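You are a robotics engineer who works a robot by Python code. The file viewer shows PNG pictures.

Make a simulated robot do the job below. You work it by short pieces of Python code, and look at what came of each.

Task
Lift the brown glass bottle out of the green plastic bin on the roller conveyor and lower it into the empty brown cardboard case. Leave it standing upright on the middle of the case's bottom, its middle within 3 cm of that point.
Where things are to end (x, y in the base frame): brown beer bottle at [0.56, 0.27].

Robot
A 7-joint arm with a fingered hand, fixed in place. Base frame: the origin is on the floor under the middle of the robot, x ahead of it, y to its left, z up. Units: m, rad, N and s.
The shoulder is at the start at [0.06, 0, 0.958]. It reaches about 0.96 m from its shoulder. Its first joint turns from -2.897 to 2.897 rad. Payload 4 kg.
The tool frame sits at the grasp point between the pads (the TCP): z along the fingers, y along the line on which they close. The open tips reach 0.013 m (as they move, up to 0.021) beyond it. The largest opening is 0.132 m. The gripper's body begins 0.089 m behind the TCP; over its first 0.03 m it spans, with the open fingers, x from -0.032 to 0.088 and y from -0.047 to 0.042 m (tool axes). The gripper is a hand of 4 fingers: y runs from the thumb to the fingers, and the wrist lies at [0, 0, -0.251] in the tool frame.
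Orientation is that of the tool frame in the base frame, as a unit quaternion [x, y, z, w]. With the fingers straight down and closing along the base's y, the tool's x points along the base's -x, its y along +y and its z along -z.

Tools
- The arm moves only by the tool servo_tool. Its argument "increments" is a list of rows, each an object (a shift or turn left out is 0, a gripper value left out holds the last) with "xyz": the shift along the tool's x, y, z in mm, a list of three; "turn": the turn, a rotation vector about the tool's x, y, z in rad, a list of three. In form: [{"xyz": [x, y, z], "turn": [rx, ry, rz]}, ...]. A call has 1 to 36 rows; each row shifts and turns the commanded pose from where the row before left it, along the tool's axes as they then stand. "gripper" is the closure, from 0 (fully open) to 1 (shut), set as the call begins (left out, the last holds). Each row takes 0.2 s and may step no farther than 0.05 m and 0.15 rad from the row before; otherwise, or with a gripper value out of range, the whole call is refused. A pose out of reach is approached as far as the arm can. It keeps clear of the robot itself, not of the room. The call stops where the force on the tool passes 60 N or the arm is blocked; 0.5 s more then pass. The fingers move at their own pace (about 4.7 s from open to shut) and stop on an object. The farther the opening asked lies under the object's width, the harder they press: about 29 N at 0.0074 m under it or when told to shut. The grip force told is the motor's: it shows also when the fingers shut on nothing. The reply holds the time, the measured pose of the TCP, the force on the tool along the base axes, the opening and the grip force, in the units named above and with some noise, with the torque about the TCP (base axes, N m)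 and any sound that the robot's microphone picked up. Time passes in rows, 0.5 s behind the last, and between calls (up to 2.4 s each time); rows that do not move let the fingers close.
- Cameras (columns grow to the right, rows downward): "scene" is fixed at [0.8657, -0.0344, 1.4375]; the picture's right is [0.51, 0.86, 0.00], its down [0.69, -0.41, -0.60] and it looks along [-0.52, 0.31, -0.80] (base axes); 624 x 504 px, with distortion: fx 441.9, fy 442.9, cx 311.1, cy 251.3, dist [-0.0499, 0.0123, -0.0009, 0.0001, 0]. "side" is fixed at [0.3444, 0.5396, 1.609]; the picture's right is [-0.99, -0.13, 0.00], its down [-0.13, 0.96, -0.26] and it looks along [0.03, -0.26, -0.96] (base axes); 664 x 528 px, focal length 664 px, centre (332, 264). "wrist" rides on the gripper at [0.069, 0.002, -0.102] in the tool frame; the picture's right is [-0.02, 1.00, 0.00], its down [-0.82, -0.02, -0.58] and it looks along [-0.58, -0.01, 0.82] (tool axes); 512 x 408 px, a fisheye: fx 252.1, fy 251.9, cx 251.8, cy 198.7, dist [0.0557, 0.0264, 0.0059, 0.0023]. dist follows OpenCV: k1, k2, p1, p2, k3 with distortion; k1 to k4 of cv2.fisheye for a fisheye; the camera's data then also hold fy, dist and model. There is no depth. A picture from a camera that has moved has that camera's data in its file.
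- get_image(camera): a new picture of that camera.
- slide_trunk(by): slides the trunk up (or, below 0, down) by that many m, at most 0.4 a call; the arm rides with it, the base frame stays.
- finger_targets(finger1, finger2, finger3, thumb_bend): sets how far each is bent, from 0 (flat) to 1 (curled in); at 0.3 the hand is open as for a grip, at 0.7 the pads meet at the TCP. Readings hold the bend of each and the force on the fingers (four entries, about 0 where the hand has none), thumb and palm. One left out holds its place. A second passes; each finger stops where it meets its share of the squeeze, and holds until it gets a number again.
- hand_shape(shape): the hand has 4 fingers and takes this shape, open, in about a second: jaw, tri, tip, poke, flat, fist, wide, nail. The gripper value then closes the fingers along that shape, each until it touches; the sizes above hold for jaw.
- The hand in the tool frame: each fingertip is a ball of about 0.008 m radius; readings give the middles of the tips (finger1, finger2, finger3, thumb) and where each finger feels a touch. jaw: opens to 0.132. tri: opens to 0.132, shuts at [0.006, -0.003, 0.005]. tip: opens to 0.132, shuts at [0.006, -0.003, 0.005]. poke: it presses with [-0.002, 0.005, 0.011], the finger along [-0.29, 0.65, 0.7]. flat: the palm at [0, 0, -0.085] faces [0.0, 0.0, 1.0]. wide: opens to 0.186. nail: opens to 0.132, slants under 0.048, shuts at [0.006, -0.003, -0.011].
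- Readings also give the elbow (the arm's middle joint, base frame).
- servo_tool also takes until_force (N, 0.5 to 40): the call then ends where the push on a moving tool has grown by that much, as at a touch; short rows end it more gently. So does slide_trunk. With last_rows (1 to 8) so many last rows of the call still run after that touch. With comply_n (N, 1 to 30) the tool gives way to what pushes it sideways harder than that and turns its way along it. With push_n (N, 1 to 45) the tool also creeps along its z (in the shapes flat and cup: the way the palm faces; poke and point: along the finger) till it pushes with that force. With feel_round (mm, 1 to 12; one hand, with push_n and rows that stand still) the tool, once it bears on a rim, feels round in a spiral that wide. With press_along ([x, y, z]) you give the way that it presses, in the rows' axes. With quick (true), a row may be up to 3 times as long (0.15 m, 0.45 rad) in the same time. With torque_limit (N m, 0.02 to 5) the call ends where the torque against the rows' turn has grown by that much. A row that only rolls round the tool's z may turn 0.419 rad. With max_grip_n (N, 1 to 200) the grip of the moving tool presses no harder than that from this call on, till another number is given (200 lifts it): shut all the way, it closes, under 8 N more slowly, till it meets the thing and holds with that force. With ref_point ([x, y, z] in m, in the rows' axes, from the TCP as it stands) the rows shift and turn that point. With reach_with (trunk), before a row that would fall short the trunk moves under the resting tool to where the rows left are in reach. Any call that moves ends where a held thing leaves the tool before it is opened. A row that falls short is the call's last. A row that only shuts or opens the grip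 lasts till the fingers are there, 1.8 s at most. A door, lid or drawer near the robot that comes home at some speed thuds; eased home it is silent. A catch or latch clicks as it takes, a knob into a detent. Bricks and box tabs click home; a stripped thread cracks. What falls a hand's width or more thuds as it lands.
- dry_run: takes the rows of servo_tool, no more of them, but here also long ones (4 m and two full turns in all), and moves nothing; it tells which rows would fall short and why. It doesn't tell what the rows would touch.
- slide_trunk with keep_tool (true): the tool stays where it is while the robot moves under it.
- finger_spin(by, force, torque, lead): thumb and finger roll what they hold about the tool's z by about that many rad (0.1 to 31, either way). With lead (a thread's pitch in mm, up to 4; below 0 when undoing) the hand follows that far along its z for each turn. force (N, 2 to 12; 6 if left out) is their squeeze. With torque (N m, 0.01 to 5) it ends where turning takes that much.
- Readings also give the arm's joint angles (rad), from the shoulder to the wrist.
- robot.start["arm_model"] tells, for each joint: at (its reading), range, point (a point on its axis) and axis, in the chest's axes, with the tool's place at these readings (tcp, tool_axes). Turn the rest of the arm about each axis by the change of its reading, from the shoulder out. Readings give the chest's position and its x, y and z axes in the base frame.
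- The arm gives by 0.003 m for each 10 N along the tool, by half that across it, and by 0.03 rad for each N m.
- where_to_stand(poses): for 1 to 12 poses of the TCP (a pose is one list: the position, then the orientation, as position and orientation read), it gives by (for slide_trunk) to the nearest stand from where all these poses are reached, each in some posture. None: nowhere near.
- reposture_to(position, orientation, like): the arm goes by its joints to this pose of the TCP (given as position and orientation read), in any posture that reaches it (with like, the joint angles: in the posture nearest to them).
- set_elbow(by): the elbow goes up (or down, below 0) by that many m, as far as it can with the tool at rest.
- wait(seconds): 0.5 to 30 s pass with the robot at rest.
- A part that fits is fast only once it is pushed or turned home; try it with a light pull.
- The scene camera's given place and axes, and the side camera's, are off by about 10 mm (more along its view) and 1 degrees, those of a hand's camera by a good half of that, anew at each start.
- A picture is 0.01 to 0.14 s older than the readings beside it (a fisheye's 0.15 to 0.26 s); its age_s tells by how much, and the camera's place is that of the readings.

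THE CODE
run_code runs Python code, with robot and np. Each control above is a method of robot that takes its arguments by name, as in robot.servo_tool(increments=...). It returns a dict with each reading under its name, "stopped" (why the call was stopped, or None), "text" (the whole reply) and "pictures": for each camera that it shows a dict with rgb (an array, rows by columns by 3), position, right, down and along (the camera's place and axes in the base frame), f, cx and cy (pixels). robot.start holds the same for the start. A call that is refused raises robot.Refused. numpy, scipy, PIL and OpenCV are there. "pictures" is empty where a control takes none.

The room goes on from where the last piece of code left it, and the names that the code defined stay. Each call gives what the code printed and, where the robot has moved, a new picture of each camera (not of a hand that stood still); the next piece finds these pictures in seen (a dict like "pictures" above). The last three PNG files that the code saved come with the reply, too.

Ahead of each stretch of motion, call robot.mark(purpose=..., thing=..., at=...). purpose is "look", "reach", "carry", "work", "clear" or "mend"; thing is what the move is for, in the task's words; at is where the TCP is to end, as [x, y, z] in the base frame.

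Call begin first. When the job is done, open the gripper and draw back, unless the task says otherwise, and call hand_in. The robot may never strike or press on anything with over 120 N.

Request:
begin()

```text
The code runs in /workdir/runs/start0.
clock: 0.0
position: [0.4886, 0.0185, 0.9334]
orientation: [-0.001, 1.0, 0.0, 0.0]
force: [-0.5, 0.7, 0.2]
moment: [-0.04, -0.03, -0.01]
grip_width: 0.132
gripper_force: 0.0
shape: jaw
bend: [0.3, 0.3, 0.3, 0.3]
finger forces: [0.0, 0.0, 0.0, 0.0, 0.0, 0.0]
fingertips: [[0.0181, 0.0733, 0.0052], [-0.0178, 0.0737, 0.0048], [-0.0175, -0.0734, 0.0048], [0.0183, -0.0739, 0.0049]]
joint angles: [-0.08, 0.23, -0.045, 1.84, 0.012, 1.073, -1.541]
elbow: [0.178, 0.0065, 1.312]
trunk travel left (down, up): [-0.403, 0.187]
chest position: [0.0005, -0.0003, 0.9591]
chest axes: [[1.0, 0.0004, -0.0002], [-0.0004, 1.0, 0.0], [0.0002, 0.0, 1.0]]
at 0 s; pictures: scene, wrist, side
```

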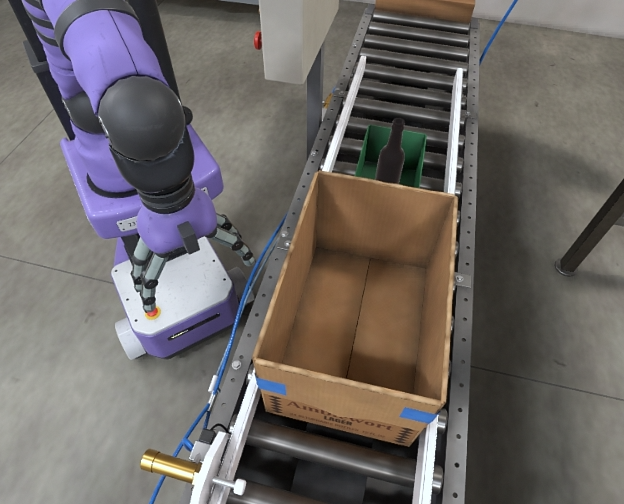

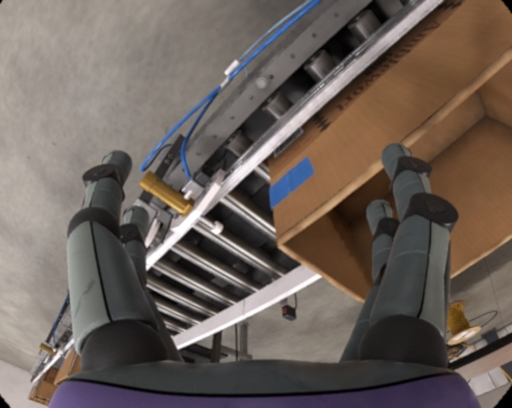

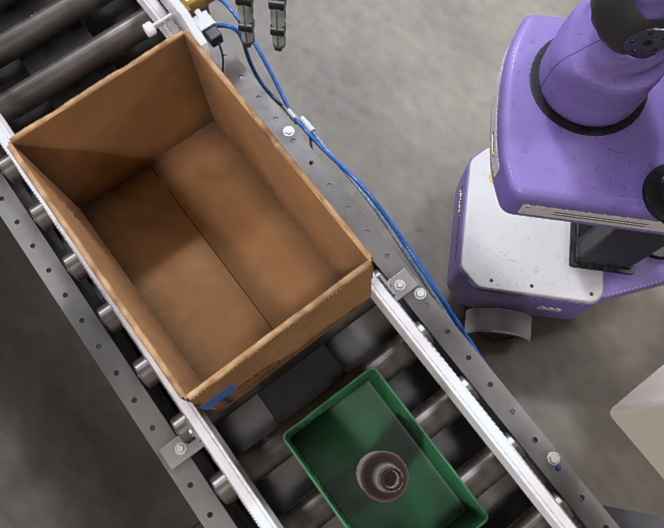

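```python
from PIL import Image
import cv2
S=robot.start
print(S.keys())
for k,p in S['pictures'].items():
    print(k,{a:b for a,b in p.items() if a!='rgb'})
print(S['arm_model'])
def crop(p,box,scale,name):
    im=Image.fromarray(p['rgb']).crop(box)
    im=im.resize((im.width*scale,im.height*scale),Image.BICUBIC); im.save(name)
crop(S['pictures']['scene'],(340,100,450,210),8,'a.png')
crop(S['pictures']['side'],(270,350,500,528),4,'b.png')
```

```text
dict_keys(['stopped', 'text', 'clock', 'position', 'orientation', 'force', 'moment', 'grip_width', 'gripper_force', 'shape', 'bend', 'finger forces', 'fingertips', 'joint angles', 'elbow', 'trunk travel left (down, up)', 'chest position', 'chest axes', 'pictures', 'arm_model'])
scene {'position': array([ 0.8657, -0.0344,  1.4375]), 'right': array([0.5122, 0.8589, 0.    ]), 'down': array([ 0.6859, -0.409 , -0.6018]), 'along': array([-0.5169,  0.3082, -0.7986]), 'f': 441.9, 'cx': 311.1, 'cy': 251.3, 'fy': 442.9, 'dist': array([-0.0499,  0.0123, -0.0009,  0.0001,  0.    ]), 'model': 'radial', 'age_s': 0.08}
wrist {'position': array([0.4195, 0.0198, 1.0344]), 'right': array([2.460e-02, 9.997e-01, 7.000e-04]), 'down': array([ 0.8156, -0.0205,  0.5783]), 'along': array([ 0.5781, -0.0137, -0.8158]), 'f': 252.1, 'cx': 251.8, 'cy': 198.7, 'fy': 251.9, 'dist': array([0.0557, 0.0264, 0.0059, 0.0023]), 'model': 'fisheye', 'age_s': 0.234}
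side {'position': array([0.3444, 0.5396, 1.609 ]), 'right': array([-0.9913, -0.1316,  0.    ]), 'down': array([-0.127 ,  0.9563, -0.2633]), 'along': array([ 0.0347, -0.261 , -0.9647]), 'f': 663.8, 'cx': 332.0, 'cy': 264.0, 'age_s': 0.065}
{'at': [-0.08011, 0.22951, -0.04608, 1.83958, 0.01169, 1.07268, -1.54147], 'range': [[-2.86234, 2.86234], [-1.46608, 2.05949], [-2.56563, 2.56563], [0.03491, 2.56563], [-2.86234, 2.86234], [-2.00713, 2.00713], [-3.00197, 3.00197]], 'point': [[0.0599, 0.0, -0.1654], [0.0598, 0.0, 0.0002], [0.085, 0.002, 0.1082], [0.1801, 0.0079, 0.3516], [0.2909, 0.0116, 0.3341], [0.4882, 0.0174, 0.2268], [0.4882, 0.0174, 0.1568]], 'axis': [[0.0002, 0.0, -1.0], [-0.08, 0.9968, 0.0], [0.2266, 0.0182, 0.9738], [-0.0352, 0.9993, -0.0105], [0.8782, 0.0259, -0.4776], [-0.0296, 0.9996, -0.0001], [0.0002, -0.0001, -1.0]], 'slides': [False, False, False, False, False, False, False], 'tcp': [0.4882, 0.0174, -0.0246], 'tool_axes': [[-1.0, -0.0003, -0.0002], [-0.0003, 1.0, -0.0001], [0.0002, -0.0001, -1.0]]}
at 0 s; pictures: a.png, b.png
```

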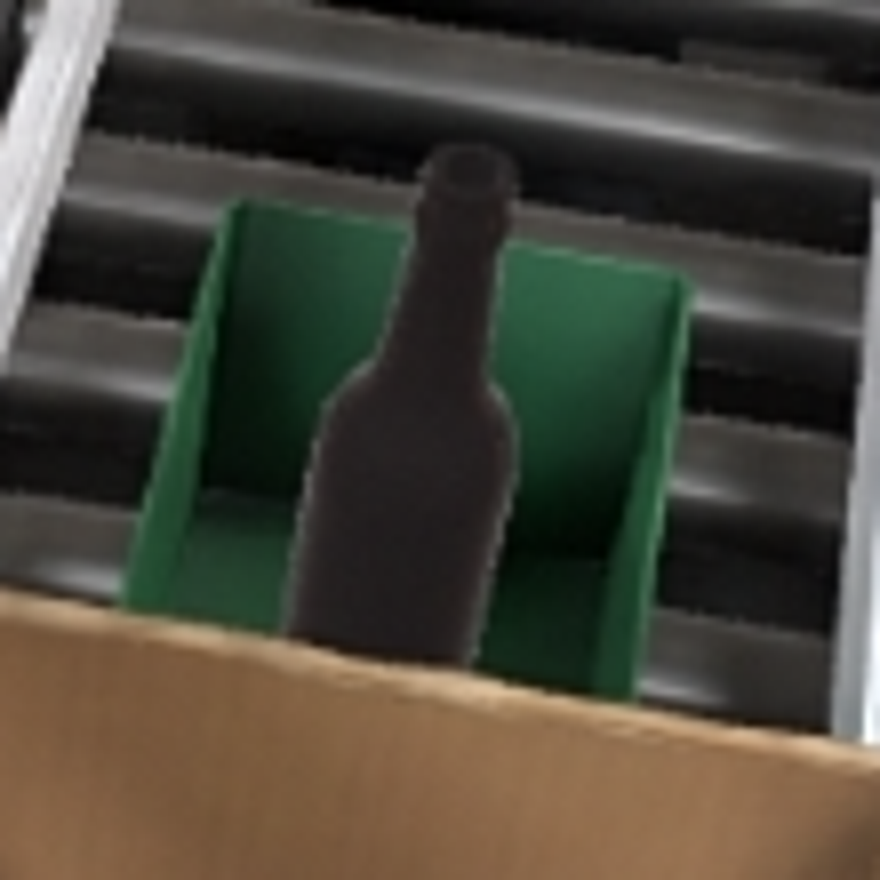

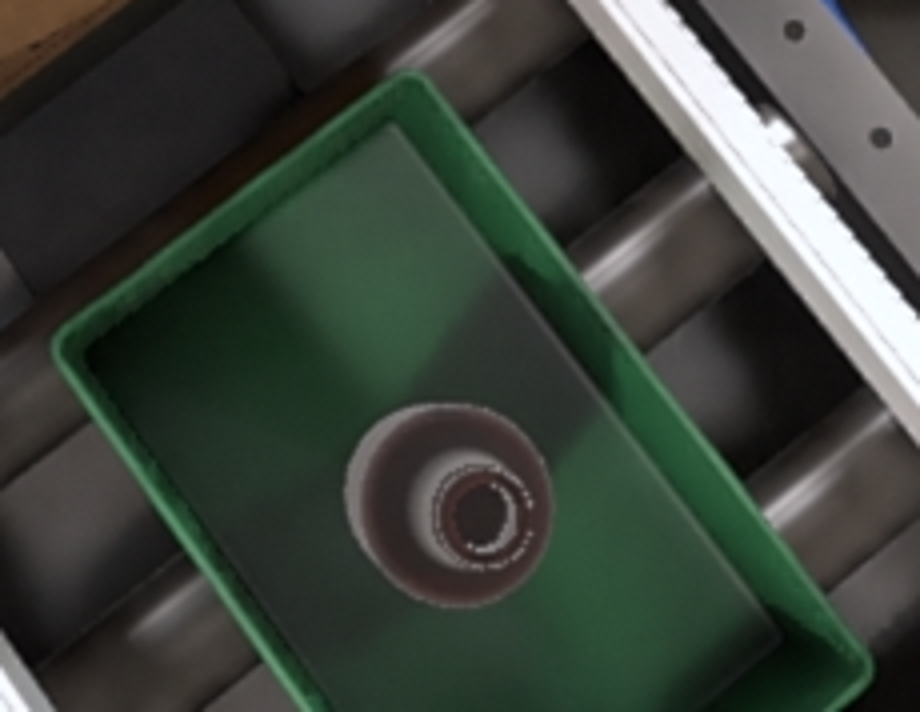

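```python
P=S['pictures']
def tiles(p,pts,name,r=20,s=8):
    ims=[]
    rgb=np.pad(p['rgb'],((r,r),(r,r),(0,0)))
    for (u,v) in pts:
        u=int(round(u));v=int(round(v))
        c=rgb[v:v+2*r+1,u:u+2*r+1]
        c=cv2.resize(c,None,fx=s,fy=s,interpolation=cv2.INTER_CUBIC).copy()
        m=r*s+s//2
        cv2.drawMarker(c,(m,m),(0,255,255),cv2.MARKER_CROSS,10,1)
        cv2.putText(c,f"{u},{v}",(4,14),0,0.5,(255,255,0),1)
        ims.append(c)
    while len(ims)%4: ims.append(np.zeros_like(ims[0]))
    Image.fromarray(np.vstack([np.hstack(ims[i:i+4]) for i in range(0,len(ims),4)])).save(name)
tiles(P['scene'],[(319,172),(457,196),(446,404),(255,358),(369,259),(316,250),(425,268),(236,365),(284,246),(285,235),(459,280),(249,262)],'a.png')
tiles(P['side'],[(371,261),(189,400),(10,143),(185,32),(272,329),(152,166),(213,122),(289,131),(400,285),(420,293),(181,449),(279,45)],'b.png')
```

```text
at 0 s; pictures: a.png, b.png
```

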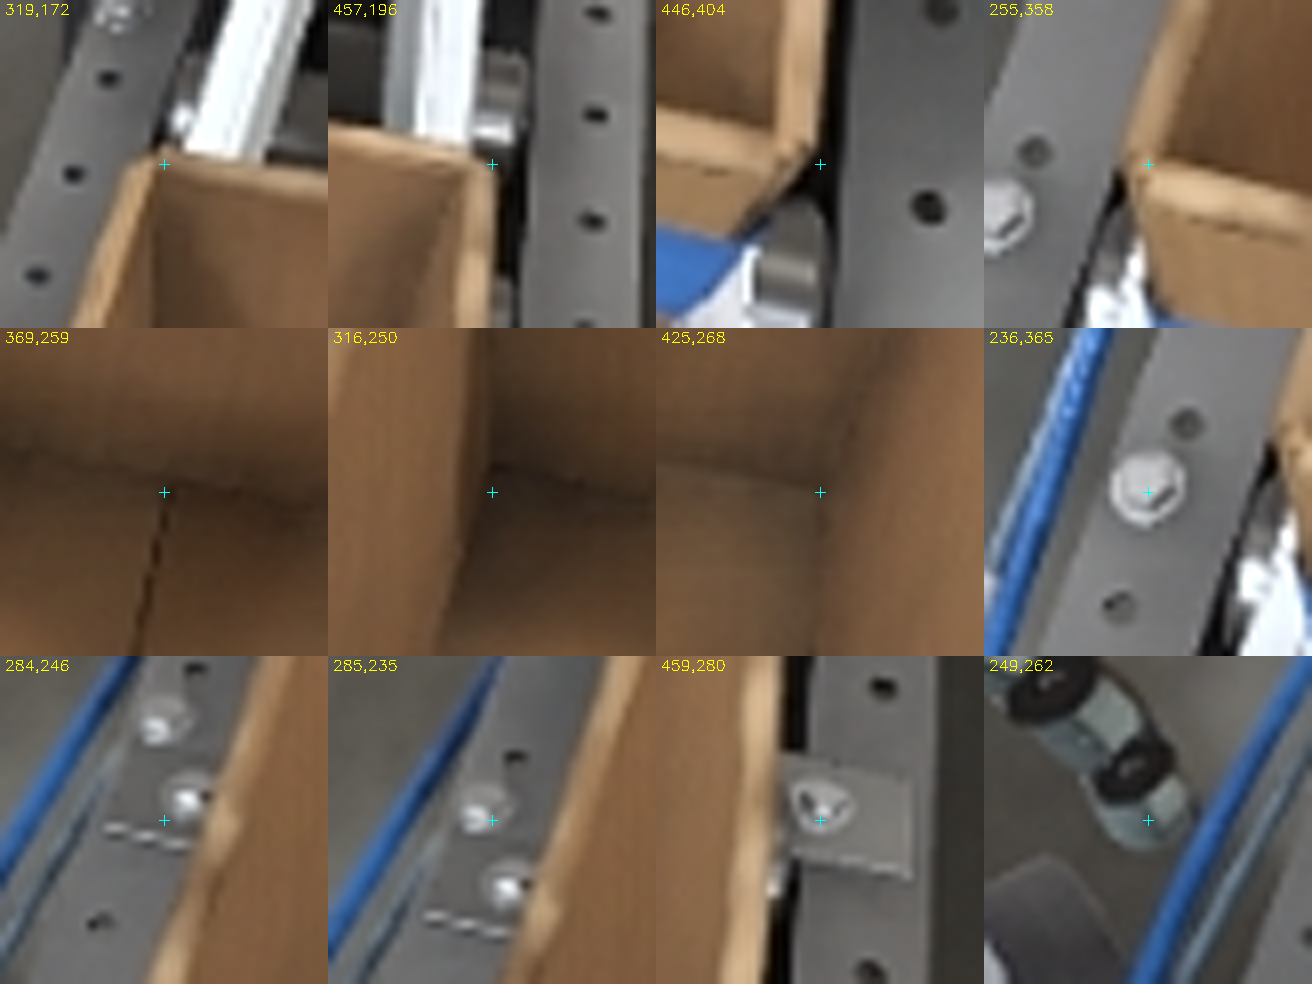

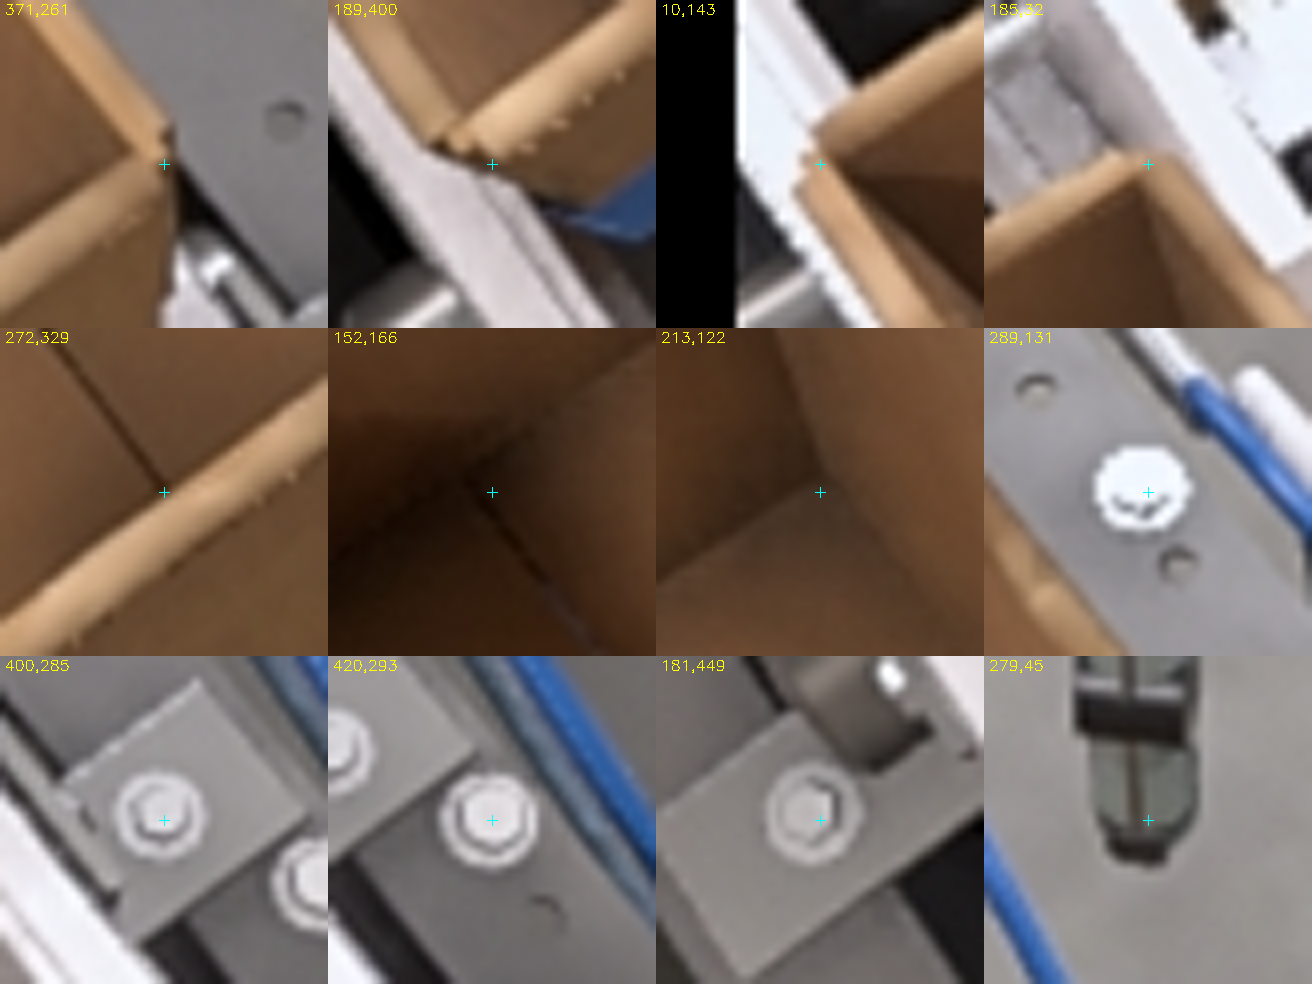

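```python
from scipy.spatial.transform import Rotation as Rot
from scipy.optimize import least_squares
def KK(p): return np.array([[p['f'],0,p['cx']],[0,p.get('fy',p['f']),p['cy']],[0,0,1.]])
def RR(p): return np.array([p['right'],p['down'],p['along']]).T
def ray(p,uv):
    x=np.array([[uv]],float)
    if p.get('model')=='fisheye': n=cv2.fisheye.undistortPoints(x,KK(p),np.array(p['dist']))[0,0]
    elif p.get('model')=='radial': n=cv2.undistortPoints(x,KK(p),np.array(p['dist']))[0,0]
    else: n=np.array([(uv[0]-p['cx'])/p['f'],(uv[1]-p['cy'])/p['f']])
    d=RR(p)@np.r_[n,1]; return np.array(p['position']),d/np.linalg.norm(d)
def proj(p,X):
    X=np.atleast_2d(X).astype(float); c=(X-p['position'])@RR(p)
    z=np.zeros(3)
    if p.get('model')=='fisheye': return cv2.fisheye.projectPoints(c[None],z,z,KK(p),np.array(p['dist']))[0][0]
    return cv2.projectPoints(c,z,z,KK(p),np.array(p.get('dist',np.zeros(5))))[0][:,0]
def tri(obs):
    A=np.zeros((3,3));b=np.zeros(3)
    for p,uv in obs:
        o,d=ray(p,uv);M=np.eye(3)-np.outer(d,d);A+=M;b+=M@o
    X=np.linalg.solve(A,b); return X,[np.round(proj(p,X)[0]-uv,1) for p,uv in obs]
def onz(p,uv,z):
    o,d=ray(p,uv); return o+d*(z-o[2])/d[2]
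M={'top':((398,121),(390.75,478.75)),
'c1':((318,171.3),(370,259.5)),'c2':((454.7,195.5),(184.5,396.8)),'c3':((442,403),(9.5,142.5)),'c4':((254.3,358),(184,32)),
'b1':((236,364.3),(288.3,130.5)),'b2':((287.5,243.3),(399.5,284.3)),'b3':((283.7,233.2),(419.7,293)),'b4':((459,278.2),(180,448)),
'bin_far_l':((369,125),(270+872/4-.5,350+672/4-.5)),
}
np.set_printoptions(precision=4,suppress=True)
for k,(a,b) in M.items(): print(k,*tri([(P['scene'],a),(P['side'],b)]))
R0=Rot.from_quat(S['orientation']).as_matrix(); tips=np.array(S['position'])+np.array(S['fingertips'])@R0.T
print(tips)
for k in P: print(k,proj(P[k],tips))
tiles(P['scene'],proj(P['scene'],tips),'a.png')
tiles(P['side'],proj(P['side'],tips[:2]),'b.png')
crop(P['wrist'],(130,40,400,330),4,'c.png')
```

```text
top [0.2671 0.5597 0.8289] [array([4.6, 0.9]), array([ 7.2, -5.7])]
c1 [0.3223 0.3137 0.8382] [array([3.6, 1.2]), array([ 4.7, -4. ])]
c2 [0.5108 0.5029 0.8398] [array([5.1, 0.6]), array([ 7.2, -4.6])]
c3 [0.7945 0.2226 0.8362] [array([4.2, 1. ]), array([ 4.3, -1.9])]
c4 [0.6058 0.0329 0.8368] [array([4.6, 1.4]), array([ 3.9, -3.5])]
b1 [0.4819 0.0238 0.5675] [array([4.3, 1.4]), array([ 4. , -3.7])]
b2 [0.2622 0.2694 0.5705] [array([4.2, 1.4]), array([ 5.2, -4.5])]
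b3 [0.2277 0.2782 0.568 ] [array([4.4, 1.4]), array([ 5.5, -4.8])]
b4 [0.5611 0.5659 0.5745] [array([5.2, 0.7]), array([ 6.9, -4.5])]
bin_far_l [0.1298 0.5933 0.7151] [array([4.1, 1.1]), array([ 6.8, -5.6])]
[[ 0.4704  0.0918  0.9282]
 [ 0.5063  0.0922  0.9286]
 [ 0.5062 -0.0549  0.9286]
 [ 0.4704 -0.0554  0.9285]]
scene [[247.1681 240.2147]
 [258.3974 256.845 ]
 [159.999  302.3666]
 [150.9626 283.1374]]
wrist [[396.4876 156.3582]
 [380.4274 212.6552]
 [127.7208 217.6554]
 [107.2121 163.2883]]
side [[275.7559  37.8991]
 [245.4226  34.5216]
 [265.2205 -68.9685]
 [294.063  -66.1005]]
at 0 s; pictures: a.png, b.png, c.png
```

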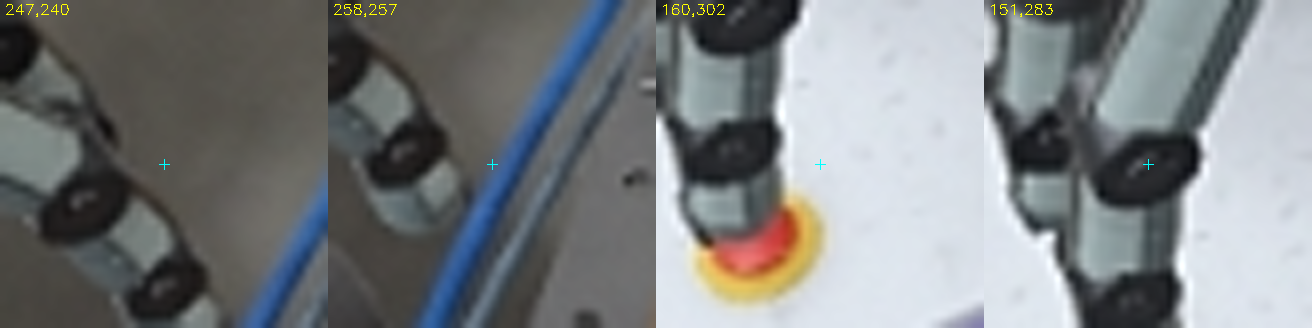

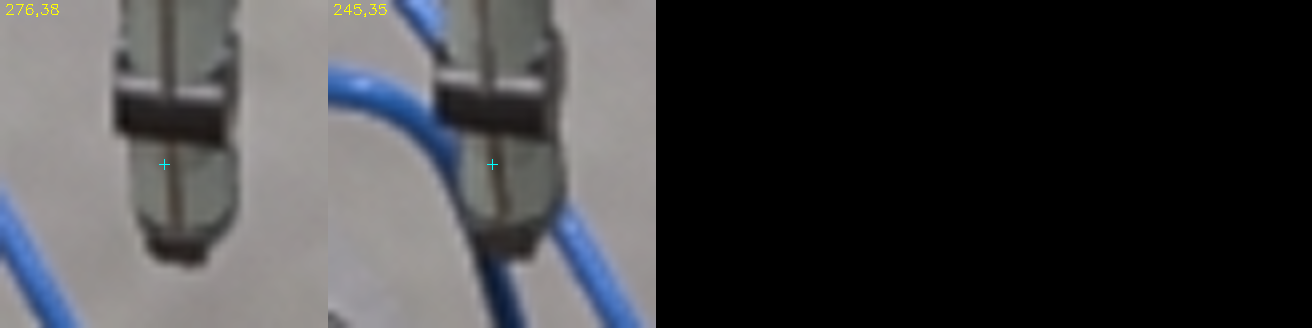

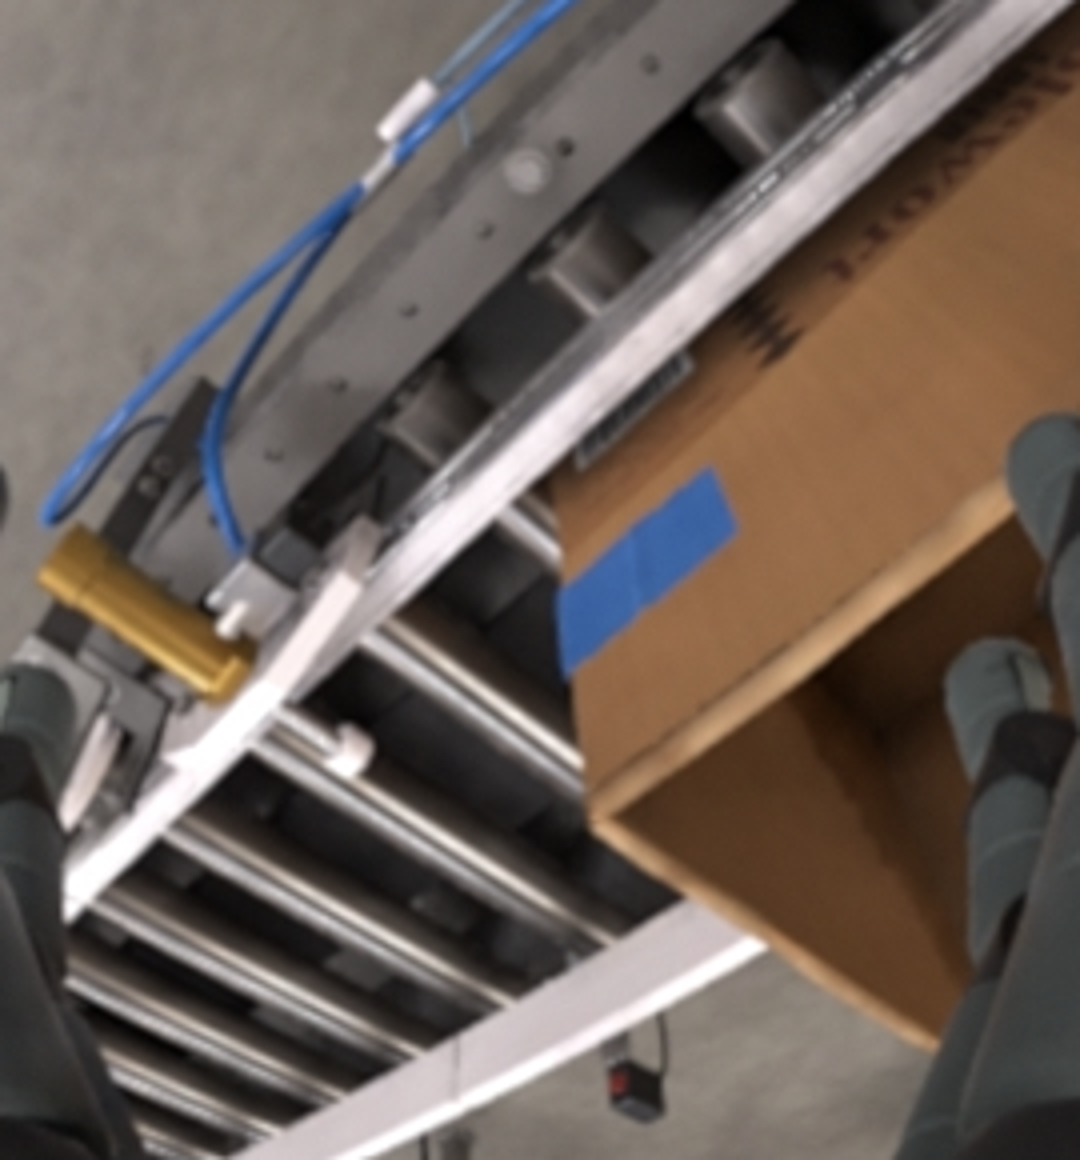

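```python
def adj(p,d):
    q=dict(p); R=RR(p)@Rot.from_rotvec(d[3:]).as_matrix()
    q['position']=np.array(p['position'])+RR(p)@d[:3]; q['right'],q['down'],q['along']=R.T; return q
OBS=[] # (cam name, pic, point name, uv, sigma)
for k,(a,b) in M.items():
    OBS+= [('scene',P['scene'],k,a,0.7),('side',P['side'],k,b,0.7)]
OBS+=[('wrist',P['wrist'],'b1',(130+526/4-.5,40+171/4-.5),0.7),('wrist',P['wrist'],'c4',(130+596/4-.5,40+818/4-.5),1.0)]
KN={f't{i}':tips[i] for i in range(4)}
OBS+=[('scene',P['scene'],'t1',(249,260.5),1.5),('scene',P['scene'],'t2',(149.5,306),1.5),('scene',P['scene'],'t3',(140,286),1.5),('side',P['side'],'t0',(278.5,42),1.5),('side',P['side'],'t1',(247.3,38.5),1.5)]
cams=['scene','side','wrist']
def BA(useC=True):
    names=sorted({o[2] for o in OBS if o[2] not in KN})
    X0=[tri([(o[1],o[3]) for o in OBS if o[2]==n])[0] for n in names]
    def un(x): return {c:x[6*i:6*i+6] for i,c in enumerate(cams)},{**KN,**{n:x[18+3*i:21+3*i] for i,n in enumerate(names)}}
    def f(x):
        D,X=un(x); r=[]
        for c,p,n,uv,s in OBS: r+=list((proj(adj(p,D[c]),X[n])[0]-uv)/s)
        for c in cams:
            k=0.55 if c=='wrist' else 1
            r+=list(D[c]/(k*np.array([.007,.007,.012,.012,.012,.012])))
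        C=np.array([X[f'c{i}'] for i in (1,2,3,4)])
        r+=list((C[:,2]-C[:,2].mean())/0.002)
        if useC: r+=list((C.mean(0)[:2]-[0.56,0.27])/0.004)
        return r
    s=least_squares(f,np.r_[np.zeros(18),np.ravel(X0)])
    D,X=un(s.x); print('cost',s.cost); return D,X,s
for u in (False,True):
    D,X,s=BA(u)
    print(D)
    for k in X: print(k,X[k])
C={c:adj(P[c],D[c]) for c in cams}
print('centre',np.mean([X[f'c{i}'] for i in (1,2,3,4)],0))
for z in (0.57,0.58,0.59,0.60,0.61):
    print(z,onz(C['scene'],(369.3,258.3),z),(X['c1']+X['c2'])/2,onz(C['side'],(149,164),z),(X['c3']+X['c4'])/2, onz(C['side'],(212.5,120),z))
```

```text
cost 4.616851293833978
{'scene': array([ 0.0036, -0.0047,  0.0029, -0.0005,  0.0151, -0.0024]), 'side': array([ 0.0012,  0.0031,  0.0041,  0.0113, -0.0032, -0.0051]), 'wrist': array([-0.0014,  0.0003, -0.0032,  0.0013,  0.0003,  0.0026])}
t0 [0.4704 0.0918 0.9282]
t1 [0.5063 0.0922 0.9286]
t2 [ 0.5062 -0.0549  0.9286]
t3 [ 0.4704 -0.0554  0.9285]
b1 [0.4895 0.0337 0.5907]
b2 [0.2747 0.2743 0.593 ]
b3 [0.2414 0.2831 0.5906]
b4 [0.5664 0.5647 0.5941]
bin_far_l [0.1449 0.5905 0.7345]
c1 [0.3303 0.3176 0.8511]
c2 [0.5154 0.504  0.8514]
c3 [0.7947 0.2272 0.8495]
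c4 [0.6091 0.0416 0.8507]
top [0.2769 0.5591 0.8432]
cost 4.909679752474075
{'scene': array([ 0.0036, -0.0046,  0.0046, -0.0004,  0.0143, -0.0027]), 'side': array([ 0.0012,  0.0025,  0.0063,  0.0118, -0.003 , -0.0058]), 'wrist': array([-0.0015,  0.0001, -0.0029,  0.0014,  0.0001,  0.0024])}
t0 [0.4704 0.0918 0.9282]
t1 [0.5063 0.0922 0.9286]
t2 [ 0.5062 -0.0549  0.9286]
t3 [ 0.4704 -0.0554  0.9285]
b1 [0.4894 0.0334 0.5915]
b2 [0.2749 0.2733 0.5938]
b3 [0.2417 0.2821 0.5914]
b4 [0.5656 0.5632 0.5947]
bin_far_l [0.1453 0.5887 0.7349]
c1 [0.3303 0.3167 0.8512]
c2 [0.5148 0.5027 0.8514]
c3 [0.7937 0.2268 0.8495]
c4 [0.6087 0.0415 0.8507]
top [0.277  0.5575 0.8433]
centre [0.5619 0.2719 0.8507]
0.57 [0.3999 0.4304 0.57  ] [0.4226 0.4097 0.8513] [0.7159 0.1168 0.57  ] [0.7012 0.1341 0.8501] [0.625 0.021 0.57 ]
0.58 [0.4053 0.4251 0.58  ] [0.4226 0.4097 0.8513] [0.7123 0.1209 0.58  ] [0.7012 0.1341 0.8501] [0.6222 0.026  0.58  ]
0.59 [0.4106 0.4198 0.59  ] [0.4226 0.4097 0.8513] [0.7087 0.125  0.59  ] [0.7012 0.1341 0.8501] [0.6195 0.031  0.59  ]
0.6 [0.4159 0.4145 0.6   ] [0.4226 0.4097 0.8513] [0.7051 0.1291 0.6   ] [0.7012 0.1341 0.8501] [0.6168 0.0361 0.6   ]
0.61 [0.4213 0.4092 0.61  ] [0.4226 0.4097 0.8513] [0.7015 0.1332 0.61  ] [0.7012 0.1341 0.8501] [0.614  0.0411 0.61  ]
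at 0 s; pictures: none, as the robot has not moved
```

```python
print('bin floor',tri([(C['scene'],(340+205/8-.5,100+490/8-.5)),(C['side'],(270+780/4-.5,350+640/4-.5))]))
for uv in [(270+410/4,350+70/4),(270+52/4,350+345/4)]: print(onz(C['side'],uv,0.735))
print(onz(C['scene'],(340+692/8,100+278/8),0.735))
top=X['top']
im=Image.fromarray(P['scene']['rgb']).crop((370,110,420,190)); a=np.array(im).astype(float)
a=np.clip((a/255)**0.5*300,0,255).astype(np.uint8)
s=14;a=cv2.resize(a,None,fx=s,fy=s,interpolation=cv2.INTER_CUBIC)
v=top-C['scene']['position']; t=np.cross(v,[0,0,1]);t/=np.linalg.norm(t)
for dz in np.arange(0,0.2,0.02):
    for w in (-0.03,-0.015,0,0.015,0.03):
        uv=(proj(C['scene'],top-[0,0,dz]+t*w)[0]-[370,110]+.5)*s
        cv2.circle(a,tuple(int(x) for x in uv),2,(255,255,0),-1)
    cv2.putText(a,f'{dz:.2f}',tuple(int(x) for x in uv),0,0.5,(255,255,0))
Image.fromarray(a).save('a.png')
crop(P['scene'],(230,0,380,180),5,'b.png')
crop(P['side'],(540,330,664,528),4,'c.png')
for a_ in [(302,84),(265,79)]:
    print(tri([(C['scene'],a_),(C['side'],(610,411))]))
for z in (0.9,1.0,1.1,1.2,1.3): print(onz(C['side'],(610,411),z),proj(C['scene'],onz(C['side'],(610,411),z)),onz(C['scene'],(302,84),z))
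```

```text
bin floor (array([0.1511, 0.5888, 0.6195]), [array([0.1, 0. ]), array([ 0.2, -0.2])])
[0.307  0.4265 0.735 ]
[0.4086 0.528  0.735 ]
[0.2498 0.6919 0.735 ]
(array([0.0408, 0.4519, 0.8374]), [array([-0.3, -0.1]), array([-0.5,  0.4])])
(array([0.0066, 0.4162, 0.8269]), [array([16.9,  6.1]), array([ 26.5, -26.3])])
[0.0651 0.4587 0.9   ] [[309.7018  63.4817]] [0.1272 0.402  0.9   ]
[0.1047 0.4703 1.    ] [[325.0598  25.5307]] [0.2642 0.3219 1.    ]
[0.1443 0.4819 1.1   ] [[343.9476 -20.9932]] [0.4011 0.2417 1.1   ]
[0.1839 0.4935 1.2   ] [[367.6852 -79.2968]] [0.538  0.1616 1.2   ]
[0.2234 0.5051 1.3   ] [[ 398.3935 -154.6457]] [0.675  0.0814 1.3   ]
at 0 s; pictures: a.png, b.png, c.png
```

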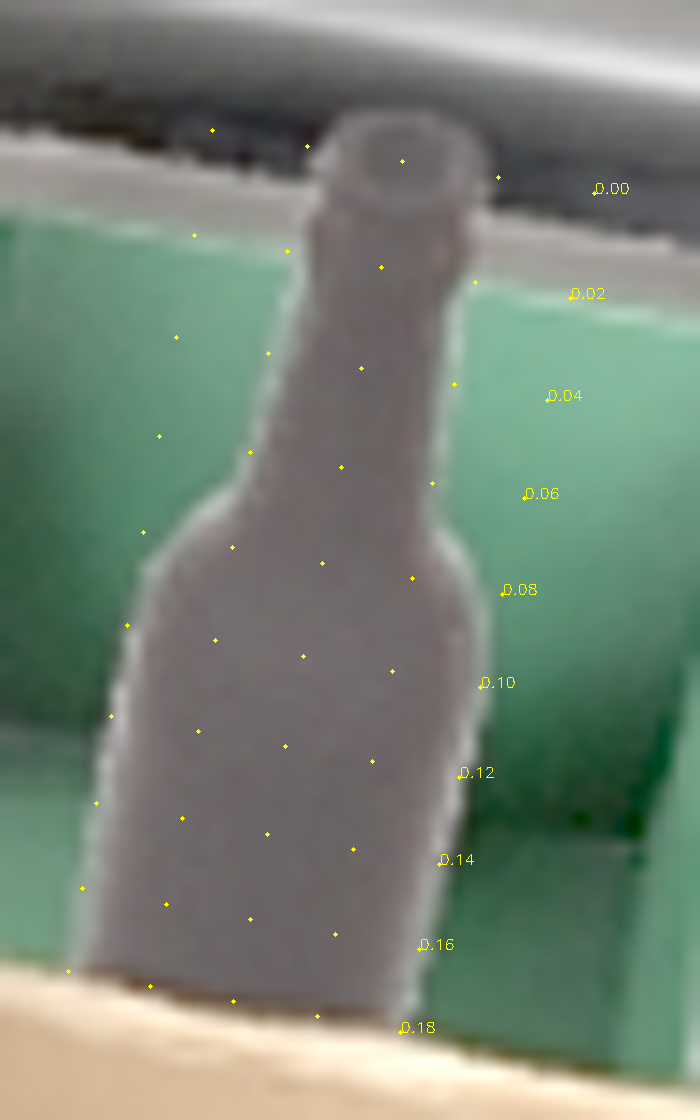

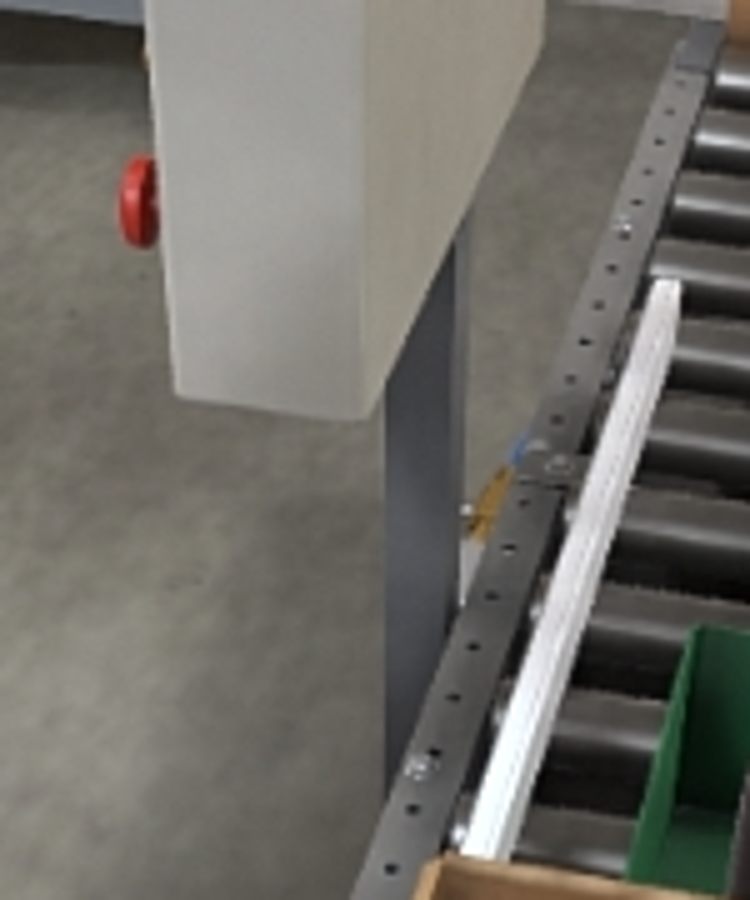

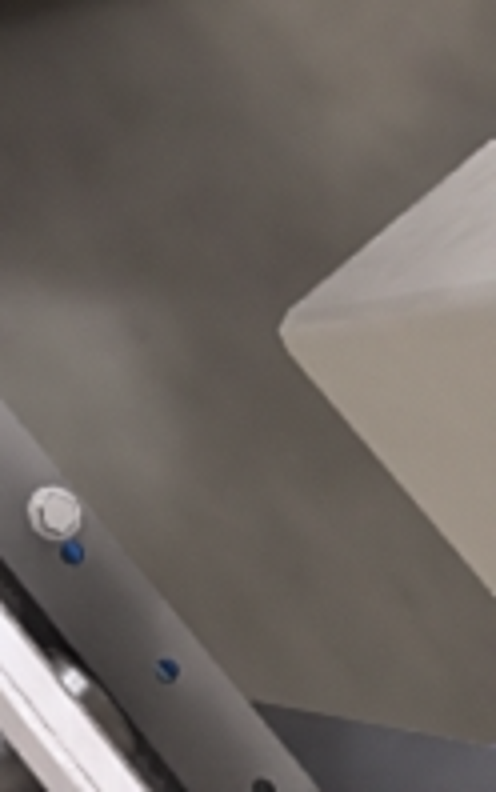

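```python
from scipy.interpolate import CubicSpline
def Rdown(yaw): return Rot.from_euler('z',yaw)*Rot.from_quat([0,1,0,0])
def rows_from(p0,R0,ps,Rs):
    rows=[];p=np.array(p0,float);R=R0
    for q,Q in zip(ps,Rs):
        rows.append({'xyz':(R.inv().apply(q-p)*1000).tolist(),'turn':(R.inv()*Q).as_rotvec().tolist()});p=np.array(q);R=Q
    return rows
def rounded(pts,rad):
    pts=[np.array(p,float) for p in pts];out=[pts[0]]
    for i in range(1,len(pts)-1):
        a,b,c=pts[i-1:i+2];r=rad[i-1]
        u=b+(a-b)/np.linalg.norm(a-b)*r[0];v=b+(c-b)/np.linalg.norm(c-b)*r[1]
        out+=[(1-t)**2*u+2*t*(1-t)*b+t*t*v for t in np.linspace(0,1,30)]
    return np.array(out+[pts[-1]])
def prof(n,ramp=3,ramp2=None):
    ramp2=ramp2 or ramp
    k=np.arange(n)+.5;v=np.minimum(1,np.minimum(k/ramp,(n-k)/ramp2));return np.cumsum(v)/v.sum()
def along(poly,s):
    L=np.r_[0,np.cumsum(np.linalg.norm(np.diff(poly,axis=0),axis=1))]
    return np.array([np.interp(s*L[-1],L,poly[:,i]) for i in range(3)]).T
def plan(st,poly,R1,n,ramp=3,ramp2=None):
    R0=Rot.from_quat(st['orientation']);s=prof(n,ramp,ramp2);ps=along(poly,s)
    w=(R0.inv()*R1).as_rotvec();Rs=[R0*Rot.from_rotvec(w*t) for t in s]
    return rows_from(st['position'],R0,ps,Rs),ps
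RG=Rdown(np.radians(45));q=RG.as_quat().tolist()
poly=rounded([S['position'],[0.277,0.5575,0.9334],[0.277,0.5575,0.895]],[(0.08,0.036)])
rows1,ps=plan(S,poly,RG,18,4)
print(ps, max(np.linalg.norm(r['xyz']) for r in rows1))
print(robot.dry_run(increments=rows1)['text'])
way=[[0.277,0.5575,0.93],[0.277,0.5575,0.785],[0.277,0.5575,1.07],[0.56,0.27,1.07],[0.56,0.27,0.785]]
print(robot.dry_run(increments=rows_from(S['position'],Rot.from_quat(S['orientation']),np.array(way),[RG]*5))['text'])
print(robot.where_to_stand(poses=[w+q for w in way])['text'])
```

```text
[[0.4866 0.0235 0.9334]
 [0.4808 0.0384 0.9334]
 [0.471  0.0633 0.9334]
 [0.4574 0.0981 0.9334]
 [0.4418 0.1378 0.9334]
 [0.4261 0.1776 0.9334]
 [0.4105 0.2174 0.9334]
 [0.3949 0.2572 0.9334]
 [0.3793 0.297  0.9334]
 [0.3637 0.3367 0.9334]
 [0.3481 0.3765 0.9334]
 [0.3324 0.4163 0.9334]
 [0.3168 0.4561 0.9334]
 [0.3012 0.4958 0.9331]
 [0.2877 0.5302 0.9278]
 [0.2793 0.5516 0.9148]
 [0.2771 0.5574 0.9003]
 [0.277  0.5575 0.895 ]] 42.734856015275575
every row is in reach
fingertips at the last pose, as now bent (base frame): [[0.212, 0.596, 0.89], [0.238, 0.622, 0.89], [0.342, 0.517, 0.89], [0.317, 0.492, 0.89]]
every row is in reach
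fingertips at the last pose, as now bent (base frame): [[0.495, 0.308, 0.78], [0.521, 0.334, 0.78], [0.625, 0.229, 0.78], [0.6, 0.204, 0.78]]
by: 0.1
at 0 s; pictures: scene, wrist, side
```

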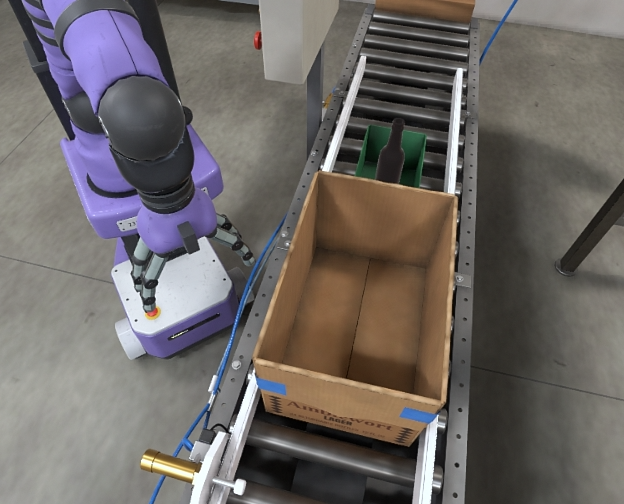

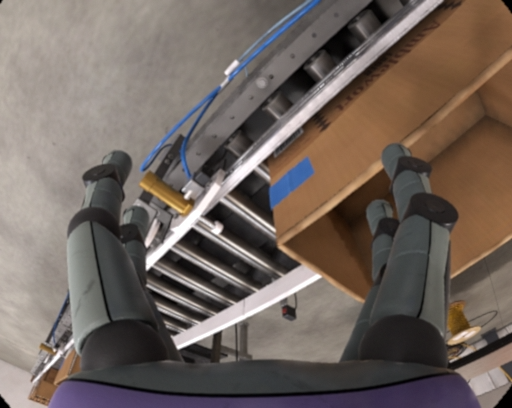

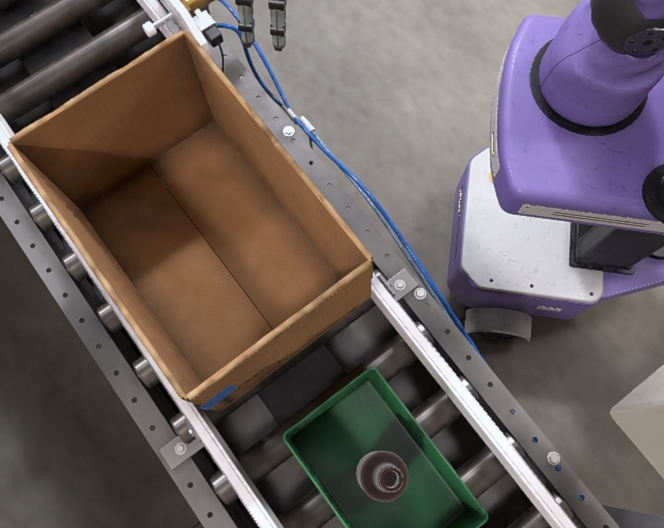

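```python
robot.mark(purpose='reach',thing='brown glass bottle',at=[0.277,0.5575,0.895])
r=robot.servo_tool(increments=rows1,gripper=0.5)
print(r['text'])
```

```text
clock: 4.1
position: [0.2769, 0.5566, 0.8957]
orientation: [-0.384, 0.923, 0.0, 0.001]
force: [-0.3, -0.3, -0.9]
moment: [-0.01, -0.05, 0.0]
grip_width: 0.0654
gripper_force: 0.1
shape: jaw
bend: [0.5, 0.5, 0.5, 0.5]
finger forces: [0.0, 0.0, 0.0, 0.0, 0.0, 0.1]
fingertips: [[0.0182, 0.0409, 0.0047], [-0.0183, 0.0414, 0.0052], [-0.0177, -0.0412, 0.0048], [0.0181, -0.0405, 0.0045]]
joint angles: [-0.984, 0.749, 0.405, 1.161, -0.284, 1.285, -0.986]
elbow: [0.1987, 0.2402, 1.2039]
joints allow a turn about the tool's z of: [4.538, -2.269]
trunk travel left (down, up): [-0.403, 0.187]
chest position: [0.0005, -0.0002, 0.9591]
chest axes: [[1.0, -0.0004, -0.0001], [0.0004, 1.0, -0.0001], [0.0001, 0.0001, 1.0]]
at 4 s; pictures: scene, wrist, side
```

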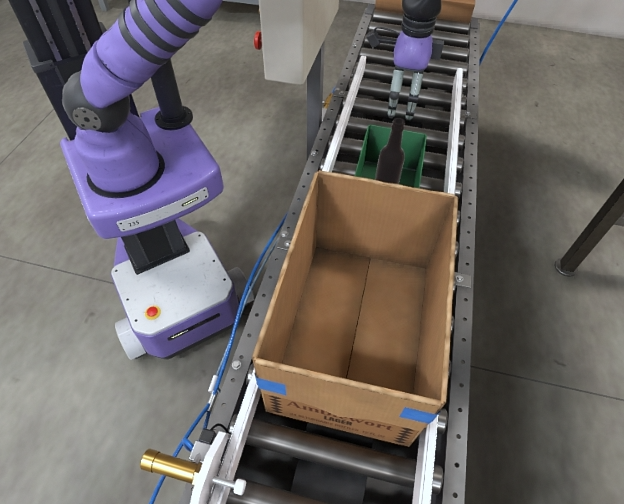

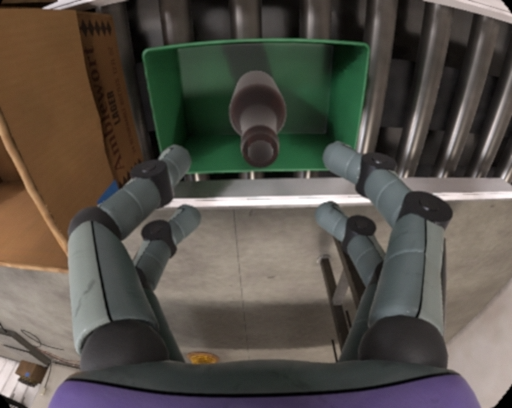

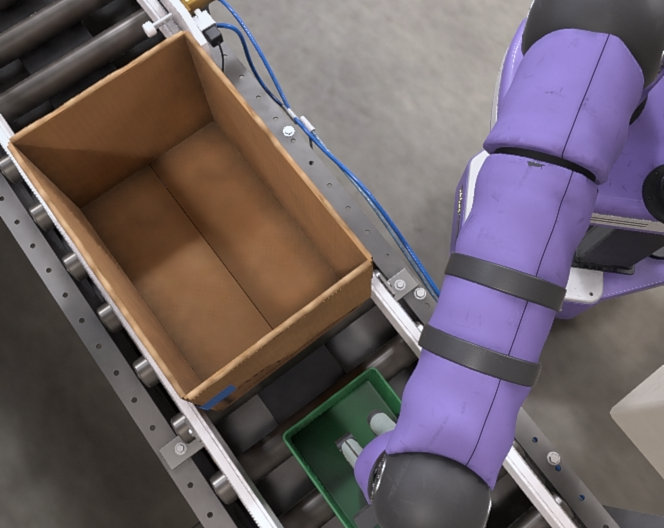

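```python
P1=dict(seen); r1=r
def tipsw(r): return np.array(r['position'])+Rot.from_quat(r['orientation']).apply(r['fingertips'])
def ov(p,box,s,pts,name,g=0.7):
    a=p['rgb'][box[1]:box[3],box[0]:box[2]]
    a=(255*(a/255.)**g).astype(np.uint8)
    a=cv2.resize(a,None,fx=s,fy=s,interpolation=cv2.INTER_CUBIC)
    if len(pts):
        for uv in proj(p,np.array(pts)):
            uv=(uv-box[:2]+.5)*s; cv2.drawMarker(a,tuple(int(x) for x in uv),(255,255,0),cv2.MARKER_CROSS,9,1)
    Image.fromarray(a).save(name)
T1=tipsw(r)
W1=adj(P1['wrist'],D['wrist'])
ov(W1,(130,30,390,240),5,list(T1)+[top,top-[0,0,.1],top-[0,0,.228],X['bin_far_l']],'a.png')
ov(adj(P1['scene'],D['scene']),(370,70,440,150),12,list(T1)+[top],'b.png')
print(proj(W1,T1),proj(W1,top))
```

```text
[[336.4394 156.783 ]
 [327.2191 214.3439]
 [182.7708 217.4165]
 [171.0965 161.4381]] [[254.3519 152.0539]]
at 4 s; pictures: a.png, b.png
```

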